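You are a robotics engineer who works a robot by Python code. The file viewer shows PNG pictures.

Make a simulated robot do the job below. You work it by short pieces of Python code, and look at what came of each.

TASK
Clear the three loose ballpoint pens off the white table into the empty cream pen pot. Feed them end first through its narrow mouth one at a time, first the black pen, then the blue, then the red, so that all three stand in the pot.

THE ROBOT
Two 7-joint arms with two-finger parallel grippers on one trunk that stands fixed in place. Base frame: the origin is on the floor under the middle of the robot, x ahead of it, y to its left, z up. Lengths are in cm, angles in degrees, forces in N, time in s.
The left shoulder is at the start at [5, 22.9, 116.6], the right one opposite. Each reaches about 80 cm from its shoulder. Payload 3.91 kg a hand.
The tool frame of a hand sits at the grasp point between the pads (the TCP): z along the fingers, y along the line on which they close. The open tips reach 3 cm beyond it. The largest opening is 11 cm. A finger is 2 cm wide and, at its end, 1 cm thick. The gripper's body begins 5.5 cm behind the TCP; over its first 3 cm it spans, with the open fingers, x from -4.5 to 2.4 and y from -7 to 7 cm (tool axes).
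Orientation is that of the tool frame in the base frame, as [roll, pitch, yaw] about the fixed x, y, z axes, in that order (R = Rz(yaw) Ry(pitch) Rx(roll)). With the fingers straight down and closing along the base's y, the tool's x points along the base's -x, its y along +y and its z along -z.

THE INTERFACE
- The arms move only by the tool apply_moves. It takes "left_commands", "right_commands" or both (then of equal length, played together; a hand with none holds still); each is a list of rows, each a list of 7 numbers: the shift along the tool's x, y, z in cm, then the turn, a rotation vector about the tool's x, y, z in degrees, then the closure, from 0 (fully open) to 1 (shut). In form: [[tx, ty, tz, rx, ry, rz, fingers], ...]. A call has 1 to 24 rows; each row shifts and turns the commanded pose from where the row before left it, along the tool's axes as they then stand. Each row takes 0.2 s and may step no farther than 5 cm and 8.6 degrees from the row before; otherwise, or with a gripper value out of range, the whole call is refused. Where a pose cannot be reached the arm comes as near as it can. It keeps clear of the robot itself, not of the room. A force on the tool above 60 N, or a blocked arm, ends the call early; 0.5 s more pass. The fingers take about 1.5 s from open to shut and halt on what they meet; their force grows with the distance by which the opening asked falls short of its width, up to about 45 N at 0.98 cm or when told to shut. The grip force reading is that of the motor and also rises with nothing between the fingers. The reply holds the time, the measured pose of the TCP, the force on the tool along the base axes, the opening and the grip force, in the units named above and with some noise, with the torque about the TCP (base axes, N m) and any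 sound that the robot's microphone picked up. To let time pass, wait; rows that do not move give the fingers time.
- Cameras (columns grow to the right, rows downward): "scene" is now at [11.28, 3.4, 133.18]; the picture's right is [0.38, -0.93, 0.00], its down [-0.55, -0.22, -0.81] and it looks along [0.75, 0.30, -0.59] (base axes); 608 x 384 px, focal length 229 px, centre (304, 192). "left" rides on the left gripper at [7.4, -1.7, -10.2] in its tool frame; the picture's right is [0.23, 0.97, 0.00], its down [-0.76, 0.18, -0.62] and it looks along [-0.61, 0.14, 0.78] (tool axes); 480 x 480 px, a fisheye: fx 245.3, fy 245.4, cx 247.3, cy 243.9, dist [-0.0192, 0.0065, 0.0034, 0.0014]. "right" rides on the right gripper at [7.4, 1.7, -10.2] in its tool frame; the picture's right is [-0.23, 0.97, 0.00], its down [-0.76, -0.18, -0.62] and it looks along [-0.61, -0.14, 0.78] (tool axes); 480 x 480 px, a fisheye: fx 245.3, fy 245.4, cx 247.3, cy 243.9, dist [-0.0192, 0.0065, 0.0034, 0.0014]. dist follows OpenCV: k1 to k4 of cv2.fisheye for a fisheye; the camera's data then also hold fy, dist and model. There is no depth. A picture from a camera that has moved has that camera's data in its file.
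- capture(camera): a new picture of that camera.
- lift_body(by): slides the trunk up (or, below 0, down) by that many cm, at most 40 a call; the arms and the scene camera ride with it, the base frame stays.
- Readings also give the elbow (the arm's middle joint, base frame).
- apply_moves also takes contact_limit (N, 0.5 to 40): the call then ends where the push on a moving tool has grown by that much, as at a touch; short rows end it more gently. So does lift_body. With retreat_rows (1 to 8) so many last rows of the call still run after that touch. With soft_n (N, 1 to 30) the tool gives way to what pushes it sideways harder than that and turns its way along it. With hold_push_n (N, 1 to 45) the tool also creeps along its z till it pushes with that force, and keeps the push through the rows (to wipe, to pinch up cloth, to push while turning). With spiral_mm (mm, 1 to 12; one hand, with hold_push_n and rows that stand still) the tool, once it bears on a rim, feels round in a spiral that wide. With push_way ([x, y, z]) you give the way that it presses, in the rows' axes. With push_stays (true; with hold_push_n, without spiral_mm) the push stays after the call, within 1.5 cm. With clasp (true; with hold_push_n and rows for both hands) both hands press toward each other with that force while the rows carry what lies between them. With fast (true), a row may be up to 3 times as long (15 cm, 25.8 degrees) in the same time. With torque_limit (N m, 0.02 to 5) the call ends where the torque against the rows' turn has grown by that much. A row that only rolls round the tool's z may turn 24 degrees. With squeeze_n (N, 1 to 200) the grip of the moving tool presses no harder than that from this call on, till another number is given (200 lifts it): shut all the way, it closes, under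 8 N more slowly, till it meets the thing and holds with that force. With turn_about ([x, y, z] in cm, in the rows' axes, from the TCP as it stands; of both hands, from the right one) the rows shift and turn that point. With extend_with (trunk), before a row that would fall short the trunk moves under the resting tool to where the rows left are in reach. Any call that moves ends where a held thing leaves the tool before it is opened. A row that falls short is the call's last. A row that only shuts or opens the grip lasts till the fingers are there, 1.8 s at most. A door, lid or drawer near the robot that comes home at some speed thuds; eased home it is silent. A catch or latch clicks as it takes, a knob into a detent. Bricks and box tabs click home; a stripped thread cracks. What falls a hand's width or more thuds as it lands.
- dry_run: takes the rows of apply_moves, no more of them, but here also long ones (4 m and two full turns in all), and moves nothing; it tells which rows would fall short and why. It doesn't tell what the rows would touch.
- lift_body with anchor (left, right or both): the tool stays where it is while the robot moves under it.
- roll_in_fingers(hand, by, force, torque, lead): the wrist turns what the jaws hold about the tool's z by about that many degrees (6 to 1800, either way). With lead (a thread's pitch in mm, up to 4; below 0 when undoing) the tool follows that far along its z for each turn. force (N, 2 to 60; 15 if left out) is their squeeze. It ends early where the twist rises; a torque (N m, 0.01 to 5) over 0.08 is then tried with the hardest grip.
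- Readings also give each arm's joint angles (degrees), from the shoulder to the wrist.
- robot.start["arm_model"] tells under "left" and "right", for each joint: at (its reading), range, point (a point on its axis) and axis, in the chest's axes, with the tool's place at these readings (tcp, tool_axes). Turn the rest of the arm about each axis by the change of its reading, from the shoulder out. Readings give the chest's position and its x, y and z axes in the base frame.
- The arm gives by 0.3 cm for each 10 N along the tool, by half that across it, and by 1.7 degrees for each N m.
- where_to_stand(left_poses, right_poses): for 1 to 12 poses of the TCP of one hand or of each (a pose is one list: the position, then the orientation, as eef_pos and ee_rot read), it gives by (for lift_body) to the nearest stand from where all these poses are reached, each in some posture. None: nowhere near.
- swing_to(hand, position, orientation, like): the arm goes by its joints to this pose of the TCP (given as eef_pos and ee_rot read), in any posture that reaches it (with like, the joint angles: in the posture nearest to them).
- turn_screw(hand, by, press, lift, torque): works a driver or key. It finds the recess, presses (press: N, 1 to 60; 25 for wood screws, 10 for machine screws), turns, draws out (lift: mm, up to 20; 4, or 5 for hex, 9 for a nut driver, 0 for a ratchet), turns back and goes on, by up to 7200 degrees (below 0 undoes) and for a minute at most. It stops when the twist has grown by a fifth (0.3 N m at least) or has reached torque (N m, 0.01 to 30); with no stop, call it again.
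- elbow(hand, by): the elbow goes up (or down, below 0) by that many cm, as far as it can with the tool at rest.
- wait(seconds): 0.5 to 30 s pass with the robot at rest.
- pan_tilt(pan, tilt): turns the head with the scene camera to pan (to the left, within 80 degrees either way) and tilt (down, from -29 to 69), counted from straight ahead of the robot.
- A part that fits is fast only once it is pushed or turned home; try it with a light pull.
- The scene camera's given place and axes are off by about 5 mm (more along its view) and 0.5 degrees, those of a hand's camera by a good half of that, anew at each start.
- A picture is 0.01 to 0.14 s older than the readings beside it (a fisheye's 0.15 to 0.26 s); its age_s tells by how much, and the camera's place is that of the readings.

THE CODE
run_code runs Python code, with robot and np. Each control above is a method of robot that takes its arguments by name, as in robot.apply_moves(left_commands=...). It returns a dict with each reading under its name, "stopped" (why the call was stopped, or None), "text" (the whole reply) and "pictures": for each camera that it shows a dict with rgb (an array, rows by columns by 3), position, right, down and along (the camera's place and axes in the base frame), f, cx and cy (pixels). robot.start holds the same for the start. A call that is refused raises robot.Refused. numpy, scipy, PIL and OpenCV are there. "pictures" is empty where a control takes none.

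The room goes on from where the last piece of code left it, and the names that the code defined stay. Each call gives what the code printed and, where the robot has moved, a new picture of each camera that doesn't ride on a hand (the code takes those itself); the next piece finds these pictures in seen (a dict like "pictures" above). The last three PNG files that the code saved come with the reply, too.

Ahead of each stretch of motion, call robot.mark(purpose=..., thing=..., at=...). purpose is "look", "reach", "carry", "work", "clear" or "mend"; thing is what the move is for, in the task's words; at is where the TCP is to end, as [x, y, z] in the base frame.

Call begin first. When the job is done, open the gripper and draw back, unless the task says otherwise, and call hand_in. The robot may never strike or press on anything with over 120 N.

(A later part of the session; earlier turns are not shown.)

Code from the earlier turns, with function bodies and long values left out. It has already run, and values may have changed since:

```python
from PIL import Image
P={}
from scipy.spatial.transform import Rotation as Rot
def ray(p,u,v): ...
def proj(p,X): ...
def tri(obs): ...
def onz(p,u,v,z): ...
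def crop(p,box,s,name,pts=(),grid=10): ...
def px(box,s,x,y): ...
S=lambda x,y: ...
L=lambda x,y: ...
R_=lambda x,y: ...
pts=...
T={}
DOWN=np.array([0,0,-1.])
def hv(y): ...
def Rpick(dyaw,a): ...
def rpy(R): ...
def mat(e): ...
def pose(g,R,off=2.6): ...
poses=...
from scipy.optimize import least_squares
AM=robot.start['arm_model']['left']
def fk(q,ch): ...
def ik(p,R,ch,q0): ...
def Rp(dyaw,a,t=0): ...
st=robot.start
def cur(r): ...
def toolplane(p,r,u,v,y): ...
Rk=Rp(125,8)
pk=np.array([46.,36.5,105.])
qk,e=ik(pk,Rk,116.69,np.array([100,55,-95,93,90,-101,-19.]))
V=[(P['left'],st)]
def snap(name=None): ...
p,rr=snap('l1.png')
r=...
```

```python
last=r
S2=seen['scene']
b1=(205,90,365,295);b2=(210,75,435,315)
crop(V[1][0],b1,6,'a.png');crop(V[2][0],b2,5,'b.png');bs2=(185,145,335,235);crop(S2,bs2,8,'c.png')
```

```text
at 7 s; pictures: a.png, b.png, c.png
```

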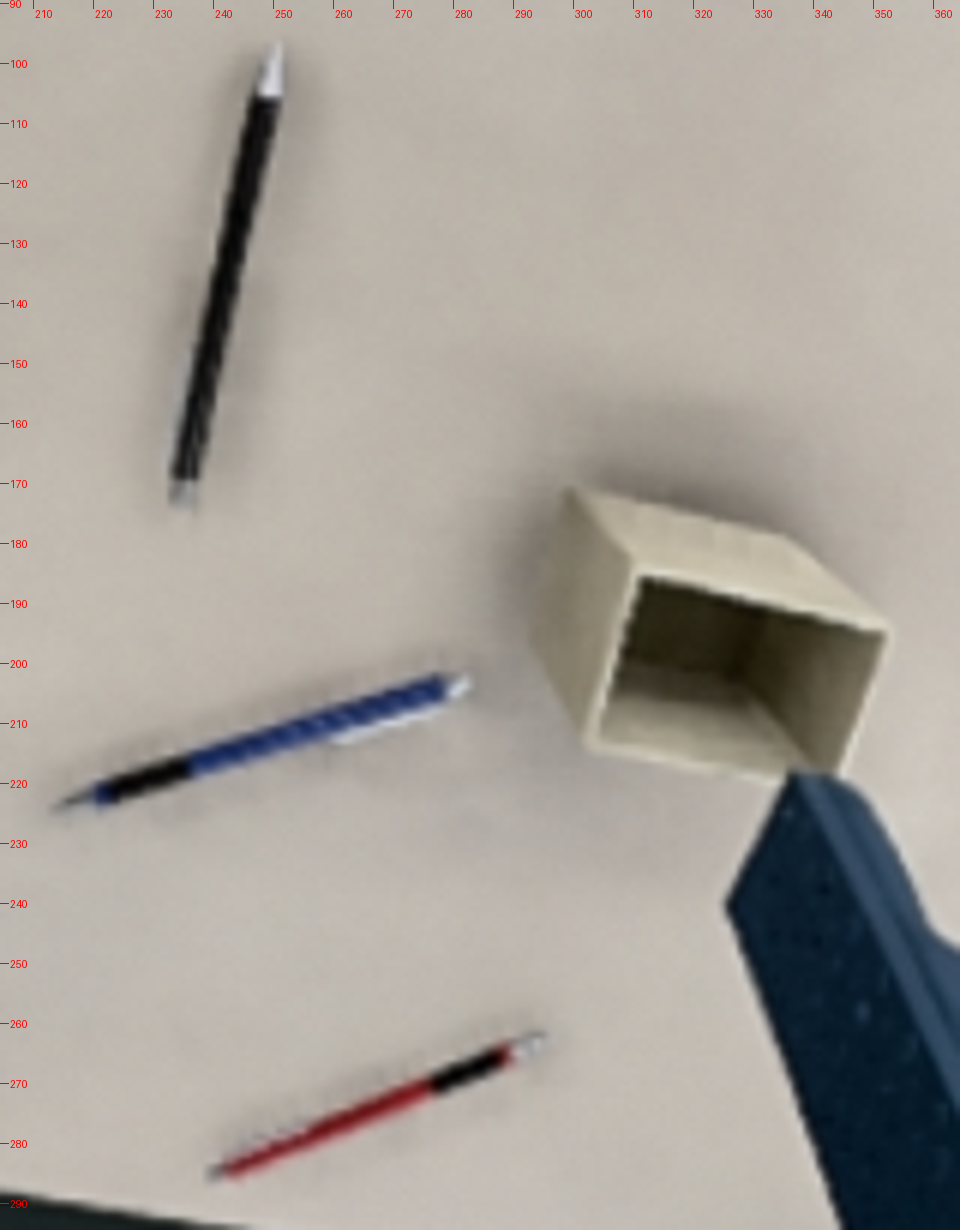

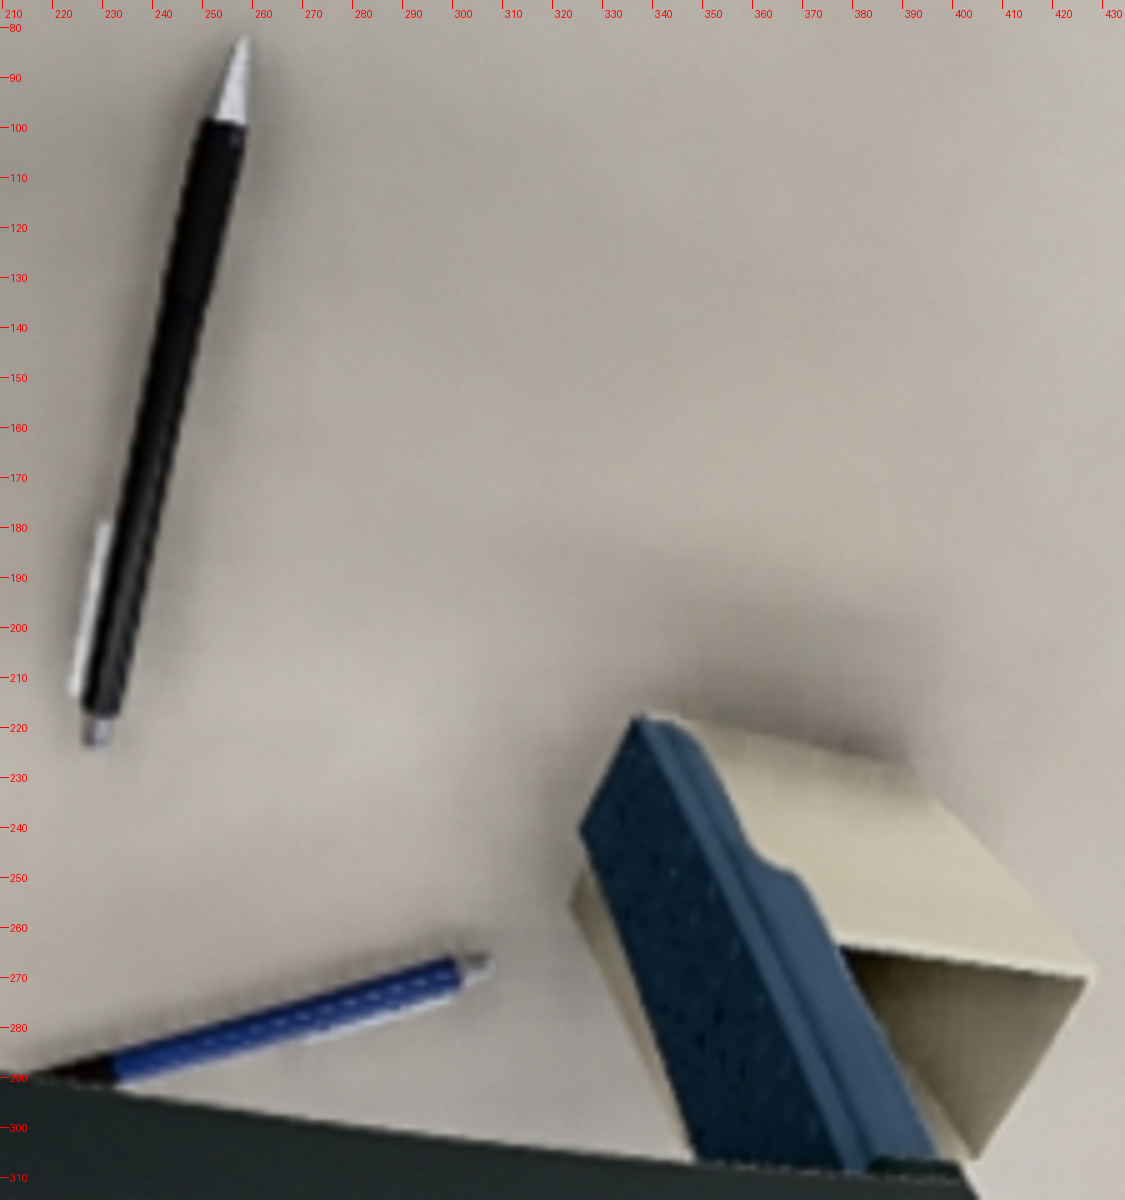

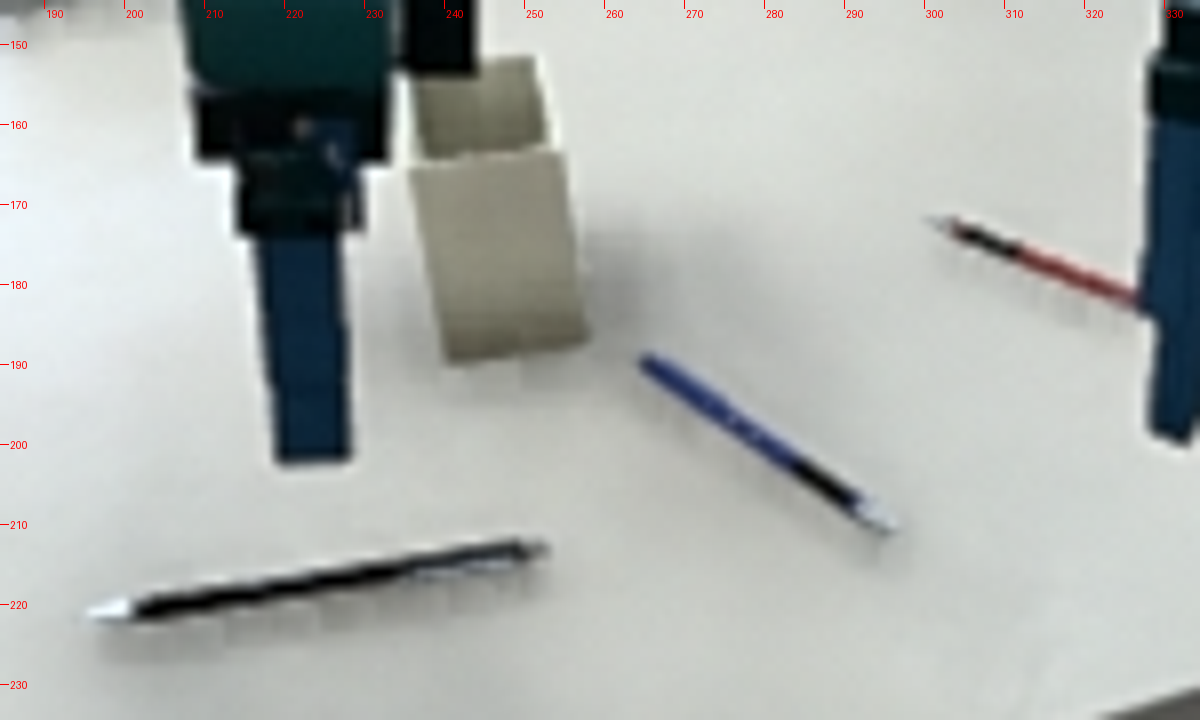

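```python
for c in P: P[c]['cam']=c
S2['cam']='scene'
for p,_ in V: p['cam']='left'
A=lambda x,y:(V[1][0],*px(b1,6,x,y)); B=lambda x,y:(V[2][0],*px(b2,5,x,y)); C=lambda x,y:(S2,*px(bs2,8,x,y))
obs={k:list(v) for k,v in pts.items()}
add={'k_front':[A(267,96),B(225,122),C(133,608)],'k_back':[A(185,480),B(99,714),C(527,549)],'b_back':[A(445,688),B(458,971),C(642,359)],
'b_grip':[A(191,766),B(115,1070),C(794,464)],'b_front':[A(93,797),C(858,503)],'r_grip':[A(431,1084),C(1019,252)],'r_front':[A(511,1051),C(951,227)],'r_back':[A(226,1170)],
'pot_bot_nl':[A(569,485),C(446,364)],'pot_bot_nr':[B(567,905),C(590,342)],'top_nl':[A(635,569),C(411,168)],'top_nr':[A(588,746),C(561,149)],
'top_fl':[A(890,631),B(1093,975)],'top_fr':[B(979,1163),C(535,55)],
'k_tip':[A(279,42),B(245,36),L(1005,119)],'k_btn':[A(181,506),B(93,746),L(526,305),C(550,548)],'b_tip':[A(52,810),S(838,601),C(897,529)],'b_btn':[A(472,682),B(491,962),L(582,634)],
'r_tip':[A(547,1036),L(358,910),C(925,218)],'r_btn':[A(207,1177),S(1153,364),R_(52,1045)]}
for k,v in add.items(): obs.setdefault(k,[]).extend(v)
t0,R0=cur(st)
known=[(P['left'],*px((80,170),9,759,114),t0+R0@[1,-5.5,3]),(P['left'],*px((80,170),9,745,356),t0+R0@[-1,-5.5,3]),
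(P['left'],*px((310,205),9,241,120),t0+R0@[1,5.5,3]),(P['left'],*px((310,205),9,142,322),t0+R0@[-1,5.5,3])]
CAL={c:np.zeros(6) for c in P}
def fix(p,c=None):
    c=CAL[p['cam']] if c is None else c
    M=np.column_stack([p['right'],p['down'],p['along']]);q=dict(p);q['position']=p['position']+M@c[:3]
    M=M@Rot.from_rotvec(np.radians(c[3:])).as_matrix();q['right'],q['down'],q['along']=M.T;return q
def BA():
    ks=list(obs);cams=list(CAL)
    def f(x):
        cal={c:x[6*i:6*i+6] for i,c in enumerate(cams)};X=x[18:].reshape(-1,3);res=[];cache={}
        def F(p):
            if id(p) not in cache: cache[id(p)]=fix(p,cal[p['cam']])
            return cache[id(p)]
        for k,Xk in zip(ks,X):
            for p,u,v in obs[k]: res+=list((proj(F(p),Xk)-[u,v])/0.5)
        for p,u,v,Xk in known: res+=list((proj(F(p),Xk)-[u,v])/1.0)
        for c in cams: res+=list(cal[c]/(0.5 if c=='scene' else 0.3))
        return np.array(res)
    s=least_squares(f,np.r_[np.zeros(18),np.concatenate([tri(obs[k])[0] for k in ks])],loss='soft_l1')
    for i,c in enumerate(cams): CAL[c]=s.x[6*i:6*i+6];print(c,CAL[c].round(2))
    for k,X in zip(ks,s.x[18:].reshape(-1,3)): T[k]=X;print(k,X.round(2),[np.linalg.norm(proj(fix(p),X)-[u,v]).round(1) for p,u,v in obs[k]])
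    print([(proj(fix(p),X)-[u,v]).round(1) for p,u,v,X in known])
BA()
for k in 'kbr':
    d=T[k+'_tip']-T[k+'_btn'];print(k,np.linalg.norm(d),np.degrees(np.arctan2(d[1],d[0])))
zz=T['k_back'][2]
for xy in [(106,522),(74,695),(117,520),(155,525),(97,520),(187,298)]:
    o=B(*xy);X=onz(fix(o[0]),o[1],o[2],zz);print(X.round(2),np.linalg.norm(X-T['k_tip']).round(2))
```

```text
scene [ 0.74  0.8   0.61  0.42  0.16 -0.06]
left [-0.13 -0.24  0.26  0.1  -0.41 -0.46]
right [-0.    0.04  0.   -0.02  0.11 -0.02]
k_front [40.99 42.1  71.94] [0.4, 0.4, 0.0, 0.3, 0.3, 0.2]
k_back [48.06 32.42 71.87] [0.3, 0.3, 0.6, 0.5, 0.0, 0.2]
b_back [58.62 34.09 71.91] [0.1, 0.4, 0.4, 0.7, 0.7, 0.4]
b_grip [55.16 26.14 72.03] [0.2, 0.3, 0.1, 0.4, 0.4, 0.2]
b_front [53.8  23.09 72.29] [0.2, 0.2, 0.0, 0.3]
r_grip [70.84 23.79 71.96] [0.3, 0.1, 0.2, 0.3]
r_front [71.5  27.03 72.13] [0.1, 0.4, 0.3, 0.0]
r_back [68.8  15.24 71.66] [0.1, 0.1, 0.2]
pot_bot_nl [56.2  41.23 71.36] [0.1, 0.2, 0.3, 0.2, 0.4]
pot_bot_nr [59.3  37.   71.39] [0.1, 0.4, 0.5, 0.8, 0.7]
top_nl [56.32 41.01 79.89] [0.5, 0.5, 0.4, 0.6, 0.4]
top_nr [59.39 37.09 79.9 ] [0.4, 0.1, 0.9, 0.4, 0.4]
top_fl [62.56 45.89 79.61] [0.2, 0.8, 0.2, 0.0, 0.5]
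top_fr [65.28 41.91 79.92] [0.4, 0.3, 0.2, 0.4, 0.3]
k_tip [40.01 43.38 72.5 ] [0.4, 0.2, 0.7]
k_btn [48.57 31.75 71.69] [0.7, 0.1, 0.5, 0.3]
b_tip [53.3  21.59 71.98] [0.1, 0.2, 0.2]
b_btn [59.38 34.7  71.26] [0.3, 0.3, 0.5]
r_tip [72.04 28.44 71.93] [0.3, 0.4, 0.0]
r_btn [68.62 14.41 71.62] [0.1, 0.4, 0.3]
[array([-0.4, -2.3]), array([-0.4, -0.8]), array([ 0.6, -0.9]), array([-0.4,  0.5])]
k 14.464447959828673 126.33222774510914
b 14.464655515516931 -114.89032380283496
r 14.4435338556009 76.27330006801337
[45.19 35.33 71.87] 9.6
[47.4  32.34 71.87] 13.3
[45.31 35.51 71.87] 9.51
[45.87 35.98 71.87] 9.46
[45.04 35.23 71.87] 9.6
[43.   39.38 71.87] 5.03
at 7 s; pictures: none, as the robot has not moved
```

```python
from scipy.spatial.transform import Slerp
def rows_from(p,R,seq):
    out=[]
    for p2,R2,g in seq:
        out.append([*map(float,R.T@(p2-p)),*map(float,np.degrees(Rot.from_matrix(R.T@R2).as_rotvec())),float(g)]);p,R=p2,R2
    return out
def slerp(Ra,Rb,s): return Ra@Rot.from_rotvec(Rot.from_matrix(Ra.T@Rb).as_rotvec()*s).as_matrix()
def ease(n):
    w=np.minimum(1,np.minimum(np.arange(n)+1,n-np.arange(n))/2.5);return np.cumsum(w)/w.sum()
def line(p,R,p2,R2,g,n): return [(p+(p2-p)*s,slerp(R,R2,s),g) for s in ease(n)]
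def show(r): print({k:r[k] for k in r if k.startswith('left') or k in('stopped','time','chest position')}, [l for l in r['text'].split('\n') if 'sound' in l.lower() or 'short' in l.lower()])
def go(seq,**kw):
    global last
    last=robot.apply_moves(left_commands=rows_from(*cur(last),seq),**kw);show(last);return last
def snap(name=None):
    p=robot.capture(camera='left')['pictures']['left'];p['cam']='left';V.append((p,last))
    if name: Image.fromarray(p['rgb']).resize((960,960),Image.BICUBIC).save(name)
    return p
G=lambda w:1-w/11.
unit=lambda v:v/np.linalg.norm(v)
ZT=71.4
dk=hv(126.2);gk=T['k_front']-6.7*dk;gk[2]=ZT+0.42
Rk=Rp(126.2,5);tk=gk-2.7*Rk[:,2]
robot.mark(purpose='reach',thing='black pen',at=tk.tolist())
go(line(*cur(last),tk+[0,0,1.0],Rk,G(2.8),8))
p=snap();crop(fix(p),(150,20,340,330),4,'a.png',[T['k_tip'],T['k_front'],T['k_back'],gk])
```

```text
{'stopped': None, 'time': 9.0, 'left_eef_pos': [45.07, 36.38, 75.52], 'left_ee_rot': [-179.8, -5.2, 126.1], 'left_force': [0.0, 0.2, 0.3], 'left_moment': [0.04, 0.02, 0.02], 'left_finger_gap': 2.8, 'left_grip_force': 0.1, 'left_joint angles': [97.8, 64.2, -102.5, 98.4, 91.0, -89.1, -20.0], 'left_elbow': [19.98, 49.95, 97.48], "left joints allow a turn about the tool's z of": [150.0, -190.0], 'chest position': [0.0, -0.07, 95.65]} []
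at 9 s; pictures: scene, a.png
```

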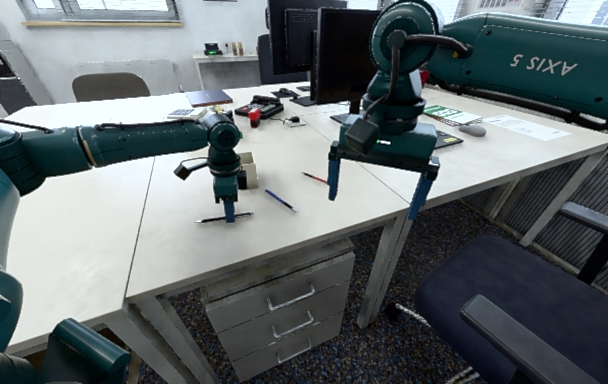

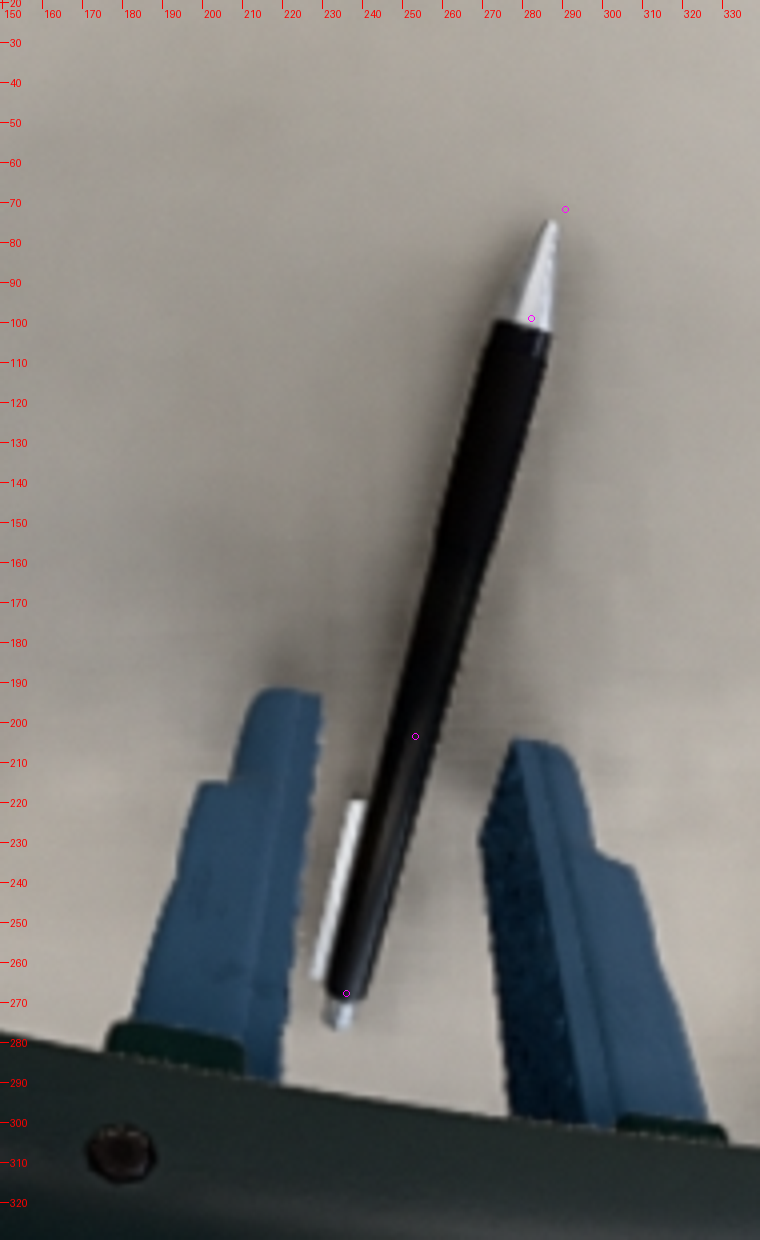

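```python
D_=lambda x,y:(V[3][0],*px((150,20),4,x,y))
obs['k_tip'].append(D_(553,220));obs['k_front'].append(D_(524,325));obs['k_back'].append(D_(345,997));obs['k_btn'].append(D_(337,1030))
BA()
p0,_=cur(last)
r=go([(tk+[0,0,h],Rk,G(2.8)) for h in [0.6,0.35,0.2,0.1,0,-0.1,-0.2,-0.3]],contact_limit=3);print(r['text'])
```

```text
scene [ 0.71  0.59  0.65  0.32  0.17 -0.1 ]
left [-0.08 -0.25  0.2   0.04 -0.45 -0.51]
right [ 0.02  0.06 -0.01 -0.05  0.14 -0.04]
k_front [40.99 42.02 72.08] [0.3, 0.2, 0.1, 0.5, 1.1, 0.3, 0.7]
k_back [48.05 32.44 72.  ] [0.3, 0.4, 0.5, 0.4, 0.3, 0.2, 0.1]
b_back [58.62 34.1  72.  ] [0.1, 0.3, 0.4, 0.7, 0.7, 0.5]
b_grip [55.16 26.15 72.13] [0.2, 0.3, 0.1, 0.4, 0.5, 0.3]
b_front [53.79 23.1  72.42] [0.2, 0.2, 0.0, 0.4]
r_grip [70.81 23.81 72.1 ] [0.3, 0.1, 0.2, 0.3]
r_front [71.47 27.04 72.25] [0.1, 0.3, 0.3, 0.1]
r_back [68.77 15.27 71.8 ] [0.1, 0.2, 0.2]
pot_bot_nl [56.18 41.22 71.47] [0.1, 0.2, 0.3, 0.2, 0.4]
pot_bot_nr [59.31 37.01 71.47] [0.1, 0.5, 0.5, 1.0, 0.7]
top_nl [56.31 41.01 79.99] [0.5, 0.5, 0.4, 0.7, 0.3]
top_nr [59.38 37.09 80.  ] [0.4, 0.2, 0.8, 0.4, 0.4]
top_fl [62.57 45.92 79.65] [0.3, 0.9, 0.2, 0.1, 0.6]
top_fr [65.31 41.94 79.96] [0.4, 0.3, 0.2, 0.4, 0.3]
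k_tip [40.04 43.37 71.8 ] [0.5, 1.7, 1.0, 0.7]
k_btn [48.55 31.77 71.96] [0.6, 0.9, 0.7, 0.3, 0.4]
b_tip [53.29 21.61 72.13] [0.1, 0.2, 0.2]
b_btn [59.42 34.7  71.28] [0.2, 0.2, 0.4]
r_tip [72.02 28.44 72.06] [0.3, 0.3, 0.0]
r_btn [68.59 14.43 71.77] [0.1, 0.4, 0.3]
[array([-0.4, -2.2]), array([-0.5, -0.8]), array([-0.1, -0.9]), array([-1.1,  0.4])]
{'stopped': "stopped in row 3 (left hand): the force on the tool changed by as much as was asked; the commanded pose now lies on the row's line, as far along as the tool got", 'time': 10.1, 'left_eef_pos': [45.0, 36.53, 75.1], 'left_ee_rot': [179.6, -5.2, 126.3], 'left_force': [-0.3, -0.1, -0.1], 'left_moment': [-0.01, 0.05, 0.01], 'left_finger_gap': 2.8, 'left_grip_force': 0.0, 'left_joint angles': [97.3, 64.4, -102.5, 98.7, 90.2, -88.4, -19.9], 'left_elbow': [20.12, 49.89, 96.9], "left joints allow a turn about the tool's z of": [150.0, -190.0], 'chest position': [0.0, -0.07, 95.65]} []
time: 10.1
left_eef_pos: [45.0, 36.53, 75.1]
left_ee_rot: [179.6, -5.2, 126.3]
left_force: [-0.3, -0.1, -0.1]
left_moment: [-0.01, 0.05, 0.01]
left_finger_gap: 2.8
left_grip_force: 0.0
left_joint angles: [97.3, 64.4, -102.5, 98.7, 90.2, -88.4, -19.9]
left_elbow: [20.12, 49.89, 96.9]
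right_eef_pos: [41.42, 4.05, 91.61]
right_ee_rot: [180.0, -0.1, 180.0]
right_force: [0.7, 0.0, 0.3]
right_moment: [0.01, 0.0, 0.01]
right_finger_gap: 11.03
right_grip_force: 0.0
right_joint angles: [109.7, 7.1, -86.9, 84.9, -70.9, 97.0, -100.5]
right_elbow: [34.13, -24.93, 106.08]
left joints allow a turn about the tool's z of: [150.0, -190.0]
trunk travel left (down, up): [-17.7, 32.6]
chest position: [0.0, -0.07, 95.65]
chest axes: [[1.0, 0.0, 0.0], [0.0, 1.0, 0.0], [0.0, 0.0, 1.0]]
head pan, tilt: [22.1, 36.4]
stopped in row 3 (left hand): the force on the tool changed by as much as was asked; the commanded pose now lies on the row's line, as far along as the tool got
at 10 s; pictures: scene
```

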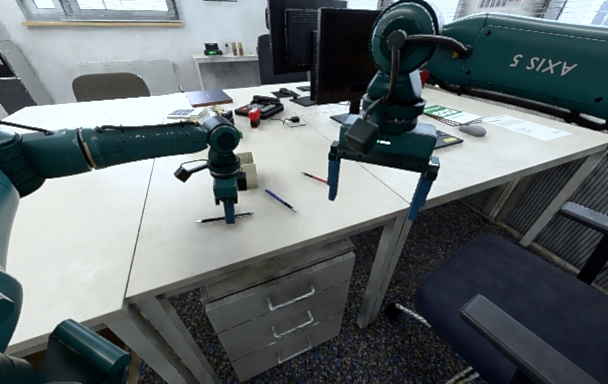

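```python
p=snap();crop(fix(p),(170,55,330,295),5,'a.png',[T['k_tip'],T['k_front'],T['k_back']])
pr=robot.capture(camera='right')['pictures']['right'];pr['cam']='right'
t,R=cur(last)
cs=[t+R@[x,y,3] for x in(-1,1) for y in(-2.2,1.4)]
Image.fromarray(pr['rgb']).resize((960,960),Image.BICUBIC).save('b.png')
s=seen['scene'];s['cam']='scene';crop(fix(s),(190,190,260,235),14,'c.png',cs)
```

```text
at 10 s; pictures: a.png, b.png, c.png
```

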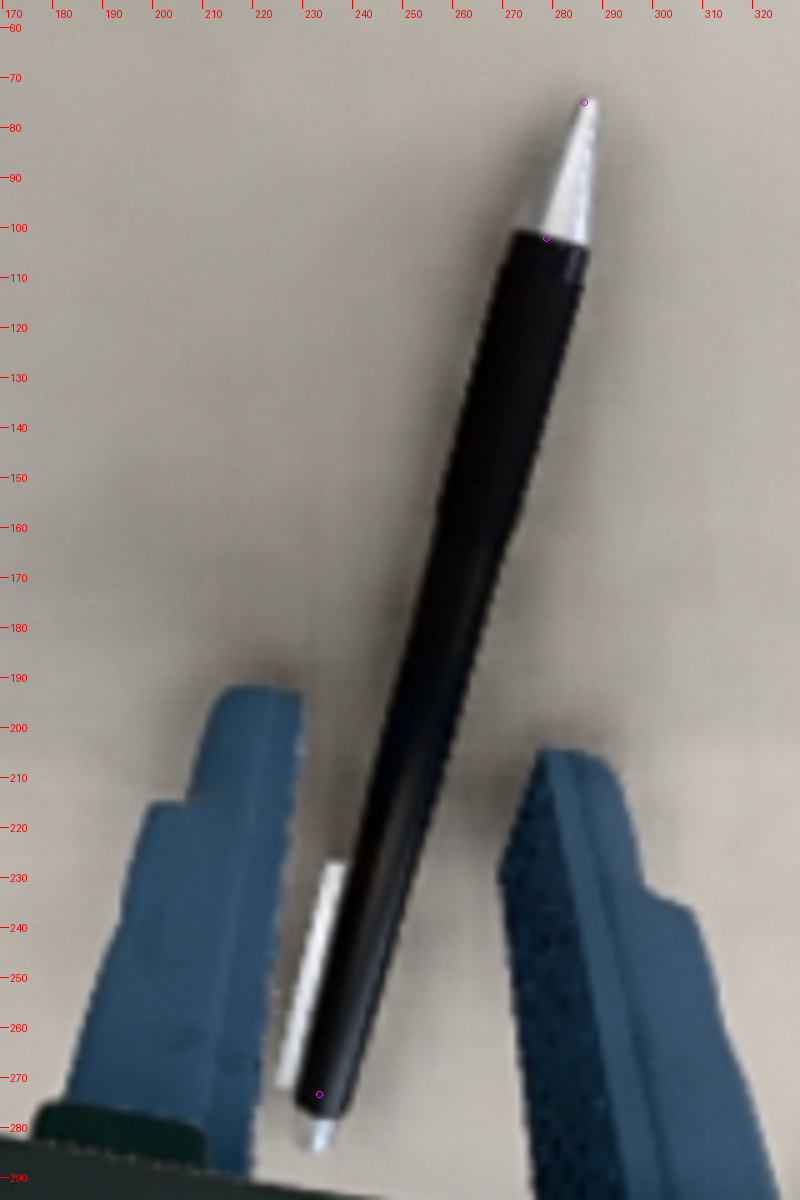

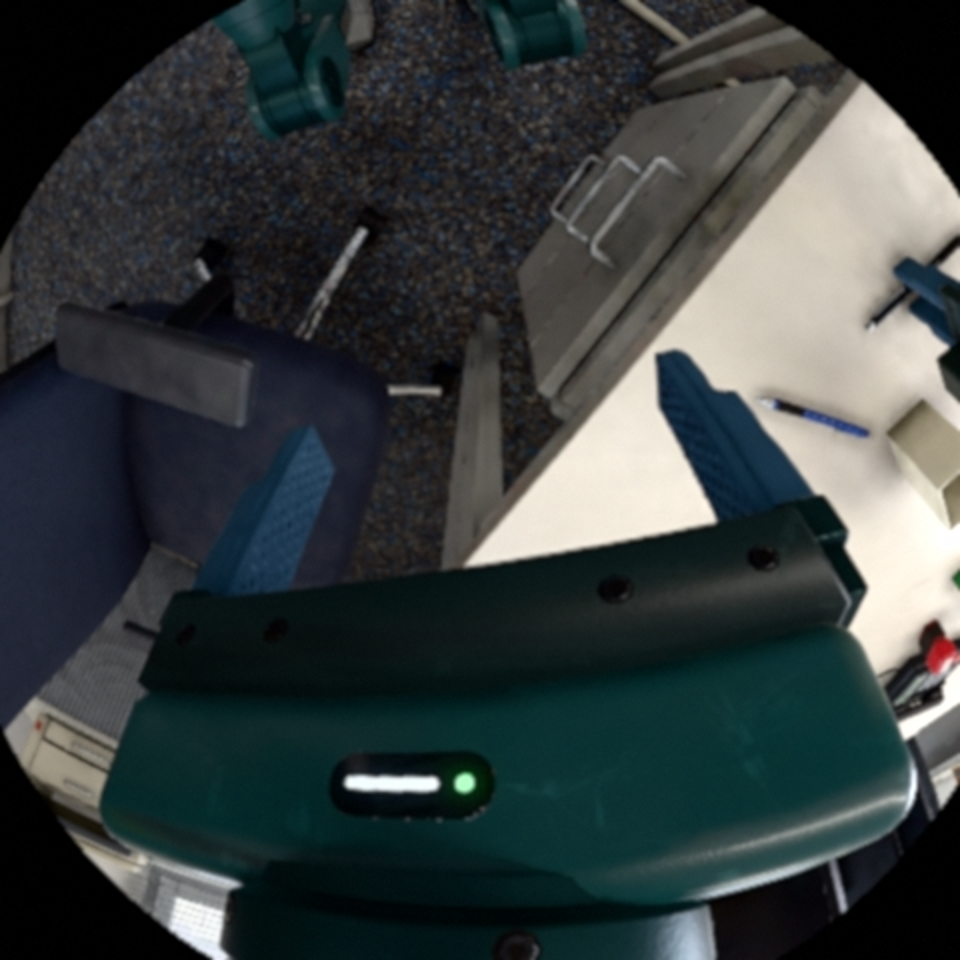

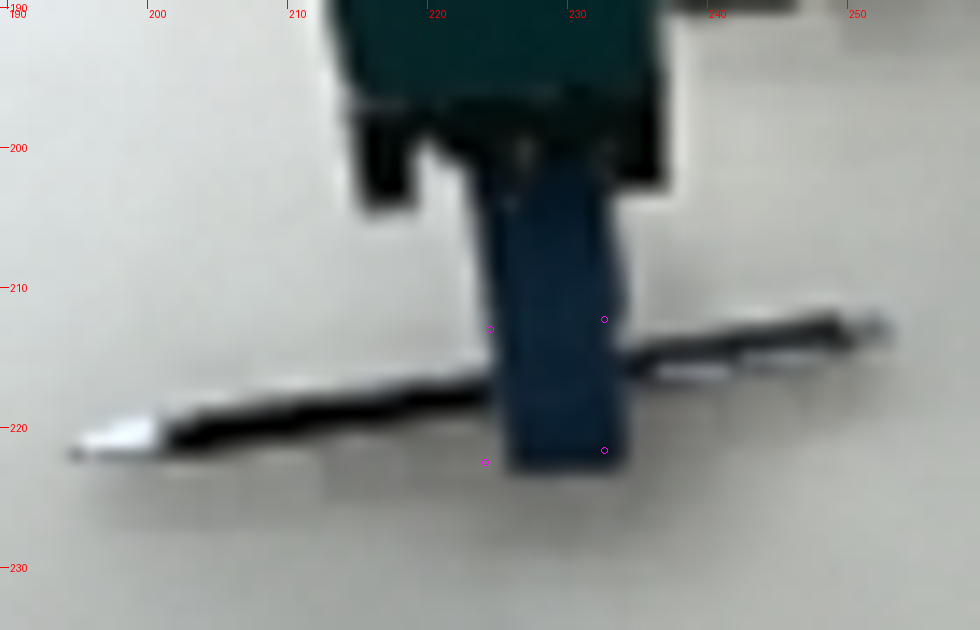

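```python
last=robot.apply_moves(left_commands=[[0,0,0,0,0,0,1]],squeeze_n=15);show(last)
p=snap();crop(fix(p),(170,55,330,295),5,'a.png',[T['k_tip'],T['k_front'],T['k_back']])
grab_k=last
```

```text
{'stopped': None, 'time': 11.9, 'left_eef_pos': [44.99, 36.52, 75.11], 'left_ee_rot': [179.6, -5.2, 126.3], 'left_force': [-0.4, -0.6, 0.0], 'left_mean force': [-0.08, 0.34, 0.22], 'left_moment': [-0.03, -0.01, 0.02], 'left_finger_gap': 0.75, 'left_grip_force': 18.7, 'left_joint angles': [97.3, 64.4, -102.5, 98.7, 90.2, -88.4, -19.9], 'left_elbow': [20.12, 49.89, 96.9], "left joints allow a turn about the tool's z of": [150.0, -190.0], 'chest position': [0.0, -0.07, 95.65]} []
at 12 s; pictures: scene, a.png
```

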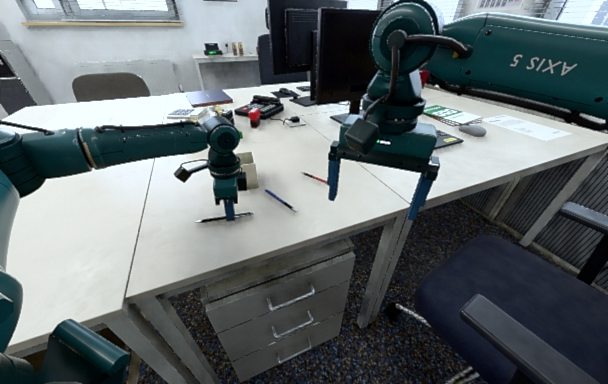

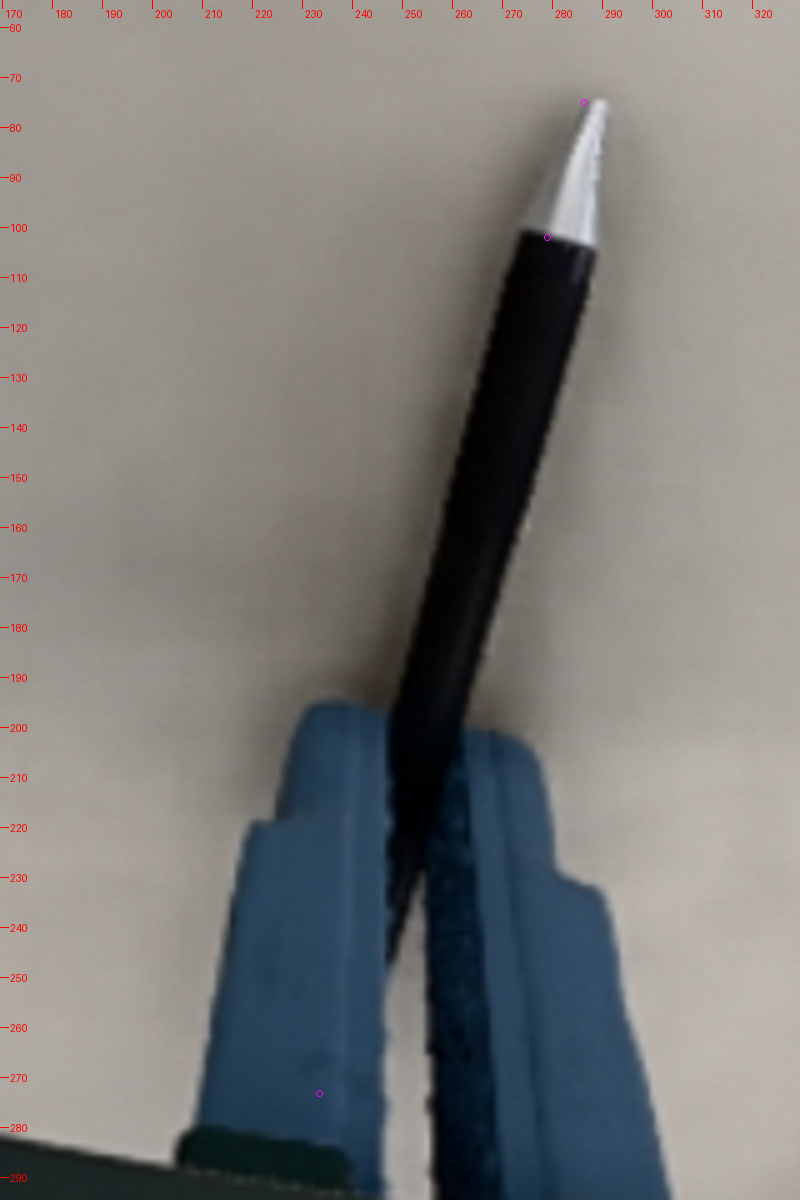

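```python
PC=np.array([60.9,41.5,0]);U=hv(38.7);W=hv(128.7);UP=-DOWN
pot=lambda u,v,z:PC+u*U+v*W+z*UP
inpot=lambda X:np.array([(X-PC)@U,(X-PC)@W,X[2]]).round(2)
tip_t=toolplane(fix(p),last,*px((170,55),5,600,99),0);print('tip in tool',tip_t.round(2))
GP=np.array([0,0,2.7])
tip_k=GP+8.4*np.array([np.cos(np.radians(5)),0,np.sin(np.radians(5))])
def smooth(s,a,b): x=np.clip((s-a)/(b-a),0,1);return x*x*(3-2*x)
def bez(Ps,s):
    Ps=[np.array(x,float) for x in Ps]
    while len(Ps)>1: Ps=[a*(1-s)+b*s for a,b in zip(Ps,Ps[1:])]
    return Ps[0]
def retime(fn,dl=3.,da=7.):
    ss=np.linspace(0,1,201);Q=[fn(s) for s in ss]
    c=np.r_[0,np.cumsum([max(np.linalg.norm(b[0]-a[0])/dl,np.degrees(Rot.from_matrix(a[1].T@b[1]).magnitude())/da)+1e-6 for a,b in zip(Q,Q[1:])])]
    n=int(np.ceil(c[-1]+1.6));return [fn(np.interp(e*c[-1],c,ss)) for e in ease(n)]
def arc(ctrl,R2,g,ra=0.06,rb=0.95,start=None,**kw):
    t,R=start or cur(last);Ps=[t+R@GP]+list(ctrl)
    def fn(s):
        Rs=slerp(R,R2,smooth(s,ra,rb));return (bez(Ps,s)-Rs@GP,Rs,g(s) if callable(g) else g)
    return retime(fn,**kw)
def dry(seq): print(robot.dry_run(left_commands=rows_from(*cur(last),seq))['text'])
Rik=Rp(132,-63)
t,R=cur(last);g0=t+R@GP
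g1=pot(1.9,0.1,83)-Rik@(tip_k-GP)
seq=arc([g0+[0,0,14],g1+[-8,-2,2],g1],Rik,1)
for a,Rr,_ in seq: print((a+Rr@GP).round(1),inpot(a+Rr@tip_k))
tfin=pot(2.2,1.35,74.1)-Rik@tip_k
dry(seq+[(tfin,Rik,1)])
print([inpot(tfin+Rik@[1,y,3]) for y in(-1.4,1.4)],'box',onz(P['scene'],205,188,72))
```

```text
tip in tool [8.12 0.   2.66]
[44.9 36.7 73.6] [-15.12  14.68  73.59]
[45.1 36.8 75.8] [-14.93  14.57  75.83]
[45.7 36.9 78.6] [-14.43  14.26  78.28]
[46.7 37.  81.3] [-13.6   13.7   80.23]
[47.9 37.2 83.5] [-12.59  12.9   81.5 ]
[49.2 37.4 85.2] [-11.56  12.    82.24]
[50.4 37.6 86.5] [-10.51  10.98  82.7 ]
[51.8 37.8 87.7] [-9.39  9.84 83.01]
[53.2 38.1 88.7] [-8.2   8.57 83.22]
[54.7 38.4 89.5] [-6.9   7.17 83.36]
[56.4 38.7 90.2] [-5.42  5.61 83.46]
[58.4 39.1 90.8] [-3.62  3.83 83.52]
[61.1 39.7 91.1] [-1.17  1.79 83.45]
[63.3 40.2 91. ] [ 0.89  0.57 83.22]
[64.4 40.4 90.8] [ 1.9  0.1 83. ]
every row is in reach
[array([ 0.97, -1.69, 80.86]), array([ 3.77, -1.52, 80.86])] box [73.91199574 78.06058595 72.        ]
at 12 s; pictures: scene
```

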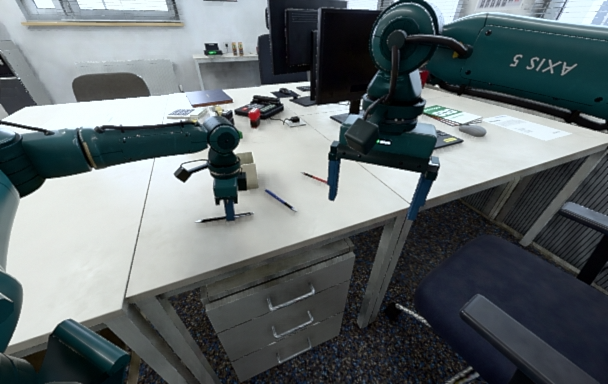

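```python
robot.mark(purpose='carry',thing='black pen',at=tfin.tolist())
go(seq)
p=snap()
t,R=cur(last)
rim=[T[k] for k in('top_nl','top_nr','top_fl','top_fr')]
crop(fix(p),(160,0,400,260),4,'a.png',rim+[t+R@tip_k])
def scn(box,s,name,pts=()):
    q=robot.capture(camera='scene')['pictures']['scene'];q['cam']='scene';crop(fix(q),box,s,name,pts);return q
q=scn((190,100,310,200),9,'b.png',rim+[t+R@tip_k])
```

```text
{'stopped': None, 'time': 15.4, 'left_eef_pos': [63.06, 42.18, 91.91], 'left_ee_rot': [-179.9, 63.0, 132.0], 'left_force': [-0.3, 0.3, 0.1], 'left_moment': [0.05, 0.0, -0.02], 'left_finger_gap': 0.74, 'left_grip_force': 18.3, 'left_joint angles': [90.9, 59.1, -80.2, 51.1, 138.7, -65.2, -65.3], 'left_elbow': [22.69, 48.52, 96.18], "left joints allow a turn about the tool's z of": [110.0, -240.0], 'chest position': [-0.01, -0.07, 95.62]} []
at 15 s; pictures: scene, a.png, b.png
```

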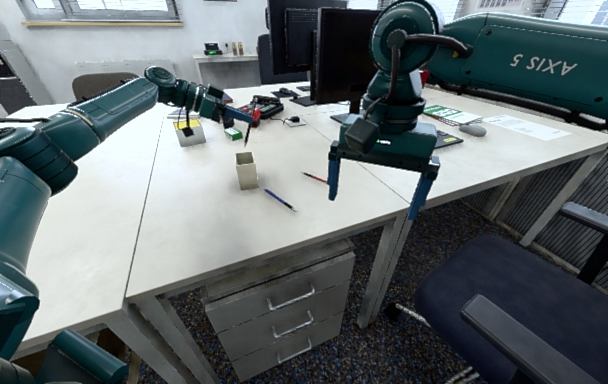

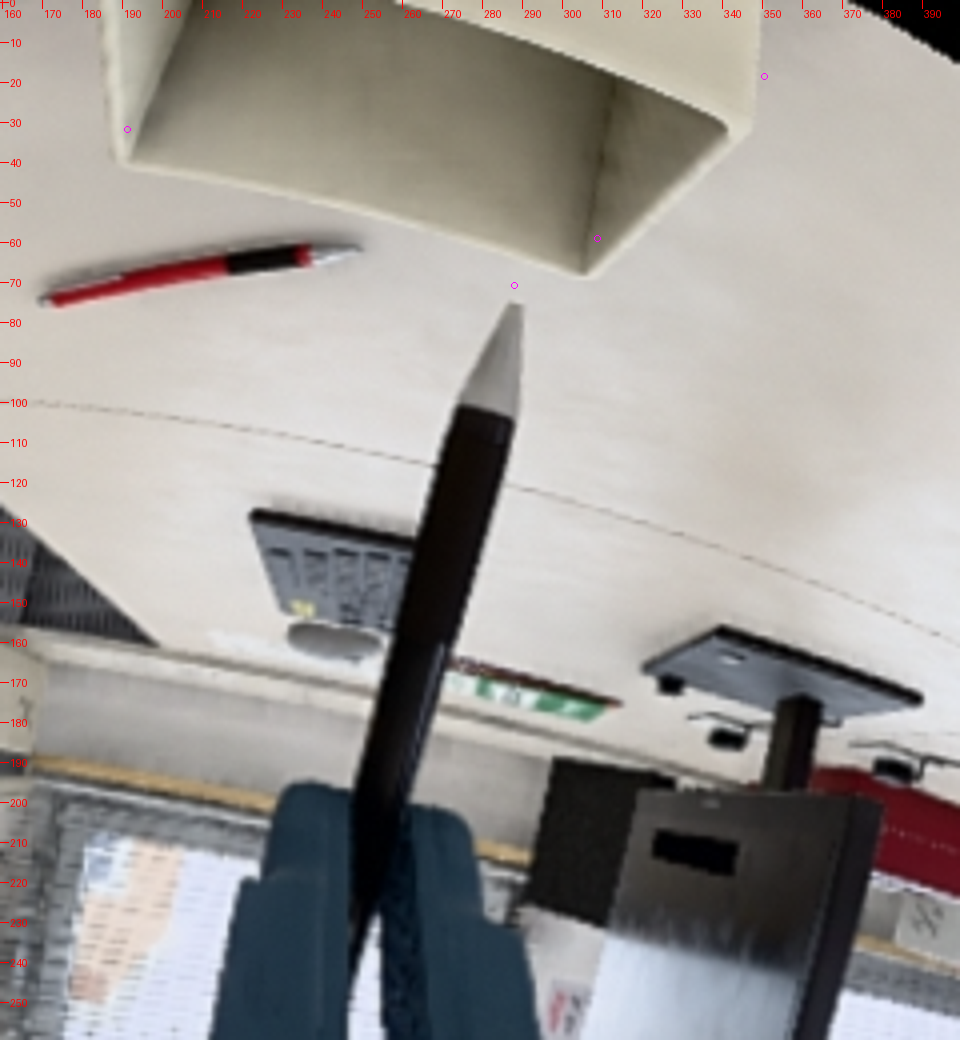

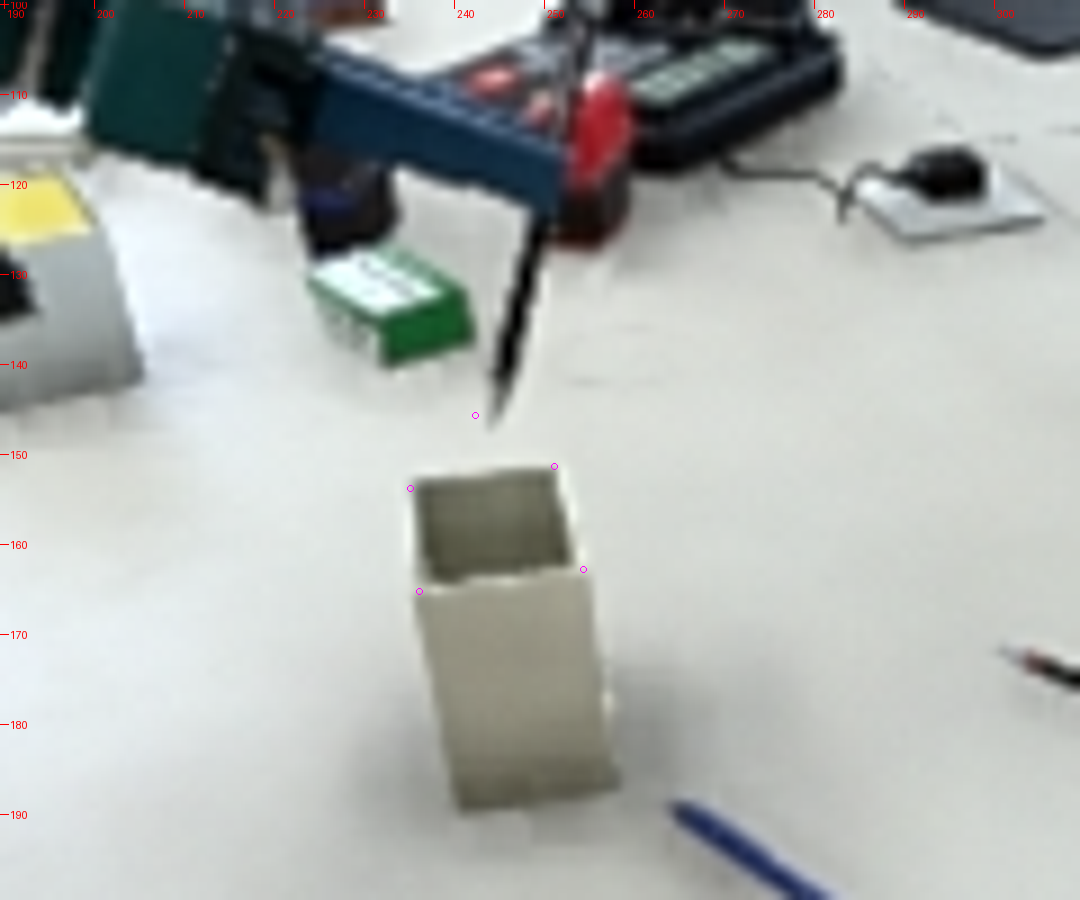

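```python
E=lambda x,y,p=p:(p,*px((160,0),4,x,y))
for k,o in {'top_nr':E(117,165),'top_fr':E(588,284),'top_fl':E(753,127),'r_grip':E(227,265),'r_front':E(311,255),'r_back':E(52,299),'r_tip':E(364,248),'r_btn':E(37,302)}.items(): obs[k].append(o)
tg,Rg=cur(grab_k)
known+=[(s,*px((190,190),14,508,473),tg+Rg@[1,-2.2,3]),(s,*px((190,190),14,628,470),tg+Rg@[-1,-2.2,3]),(q,*px((190,100),9,553,217),t+R@[1,-1.0,3])]
BA()
for k in('top_nl','top_nr','top_fl','top_fr'): print(k,inpot(T[k]))
X,e=tri([(fix(p),*px((160,0),4,516,302)),(fix(q),*px((190,100),9,492,428))]);print(inpot(X),e,(R.T@(X-t)).round(2),toolplane(fix(p),last,*px((160,0),4,516,302),0))
```

```text
scene [ 0.63  0.54  0.17  0.56  0.2  -0.04]
left [ 0.01 -0.25 -0.3  -0.23 -0.47 -0.32]
right [-0.08  0.22 -0.31 -0.08  0.29  0.08]
k_front [40.93 42.23 72.39] [0.5, 0.5, 0.3, 0.9, 0.9, 0.3, 0.7]
k_back [48.04 32.54 72.32] [0.2, 0.5, 0.5, 0.8, 0.3, 0.2, 0.1]
b_back [58.63 34.2  72.4 ] [0.1, 0.2, 0.4, 1.1, 0.6, 0.5]
b_grip [55.15 26.22 72.52] [0.2, 0.1, 0.2, 0.7, 0.5, 0.3]
b_front [53.8  23.16 72.8 ] [0.3, 0.1, 0.2, 0.4]
r_grip [70.67 23.8  72.66] [0.3, 0.0, 0.7, 0.2, 0.4]
r_front [71.49 27.07 72.69] [0.2, 0.5, 0.6, 0.1, 0.2]
r_back [68.53 15.29 72.55] [0.3, 0.2, 0.8, 0.2]
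pot_bot_nl [56.22 41.32 71.89] [0.2, 0.3, 0.3, 0.3, 0.3]
pot_bot_nr [59.33 37.12 71.88] [0.1, 0.6, 0.5, 0.8, 0.7]
top_nl [56.33 41.13 80.39] [0.5, 0.5, 0.4, 0.4, 0.4]
top_nr [59.34 37.15 80.46] [0.3, 0.3, 0.8, 0.8, 0.4, 0.1]
top_fl [62.65 46.04 80.17] [0.3, 1.2, 0.6, 0.4, 1.1, 0.5]
top_fr [65.4  42.05 80.49] [0.6, 0.9, 0.7, 0.8, 0.3, 1.6]
k_tip [39.98 43.55 72.38] [0.8, 1.4, 0.9, 0.7]
k_btn [48.54 31.86 72.28] [0.9, 0.9, 0.9, 0.3, 0.4]
b_tip [53.31 21.66 72.49] [0.0, 0.2, 0.1]
b_btn [59.57 34.75 71.53] [0.2, 0.1, 0.5]
r_tip [72.33 28.48 72.26] [0.7, 0.5, 0.5, 0.2]
r_btn [68.31 14.46 72.54] [0.9, 0.3, 0.3, 0.3]
[array([ 0.7, -1. ]), array([ 0.8, -0.6]), array([-3.9, -1.6]), array([-4.3, -0.9]), array([-0.8,  0.3]), array([-0.9, -0.3]), array([-0.5,  0.9])]
top_nl [-3.8   2.56 80.39]
top_nr [-3.94 -2.41 80.46]
top_fl [ 4.2   2.45 80.17]
top_fr [ 3.85 -2.38 80.49]
[ 2.36 -0.43 82.69] [0.08, 0.08] [8.38 0.28 3.86] [8.35454756 0.         2.02673178]
at 15 s; pictures: none, as the robot has not moved
```

```python
ZT=72.0
tfin=pot(1.9,1.6,74.45)-Rik@tip_k
go(line(*cur(last),tfin,Rik,1,8))
p=snap('a.png');t,R=cur(last)
rim=[T[k] for k in('top_nl','top_nr','top_fl','top_fr')]
q=scn((190,110,310,200),9,'b.png',rim+[t+R@tip_k])
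```

```text
{'stopped': None, 'time': 17.4, 'left_eef_pos': [61.67, 43.59, 83.52], 'left_ee_rot': [-179.9, 63.1, 132.1], 'left_force': [-0.1, 0.1, -0.5], 'left_moment': [-0.03, -0.02, 0.01], 'left_finger_gap': 0.74, 'left_grip_force': 18.4, 'left_joint angles': [78.0, 61.8, -76.3, 53.1, 142.9, -60.7, -74.5], 'left_elbow': [21.39, 49.01, 92.63], "left joints allow a turn about the tool's z of": [100.0, -250.0], 'chest position': [0.0, -0.07, 95.62]} []
at 17 s; pictures: scene, a.png, b.png
```

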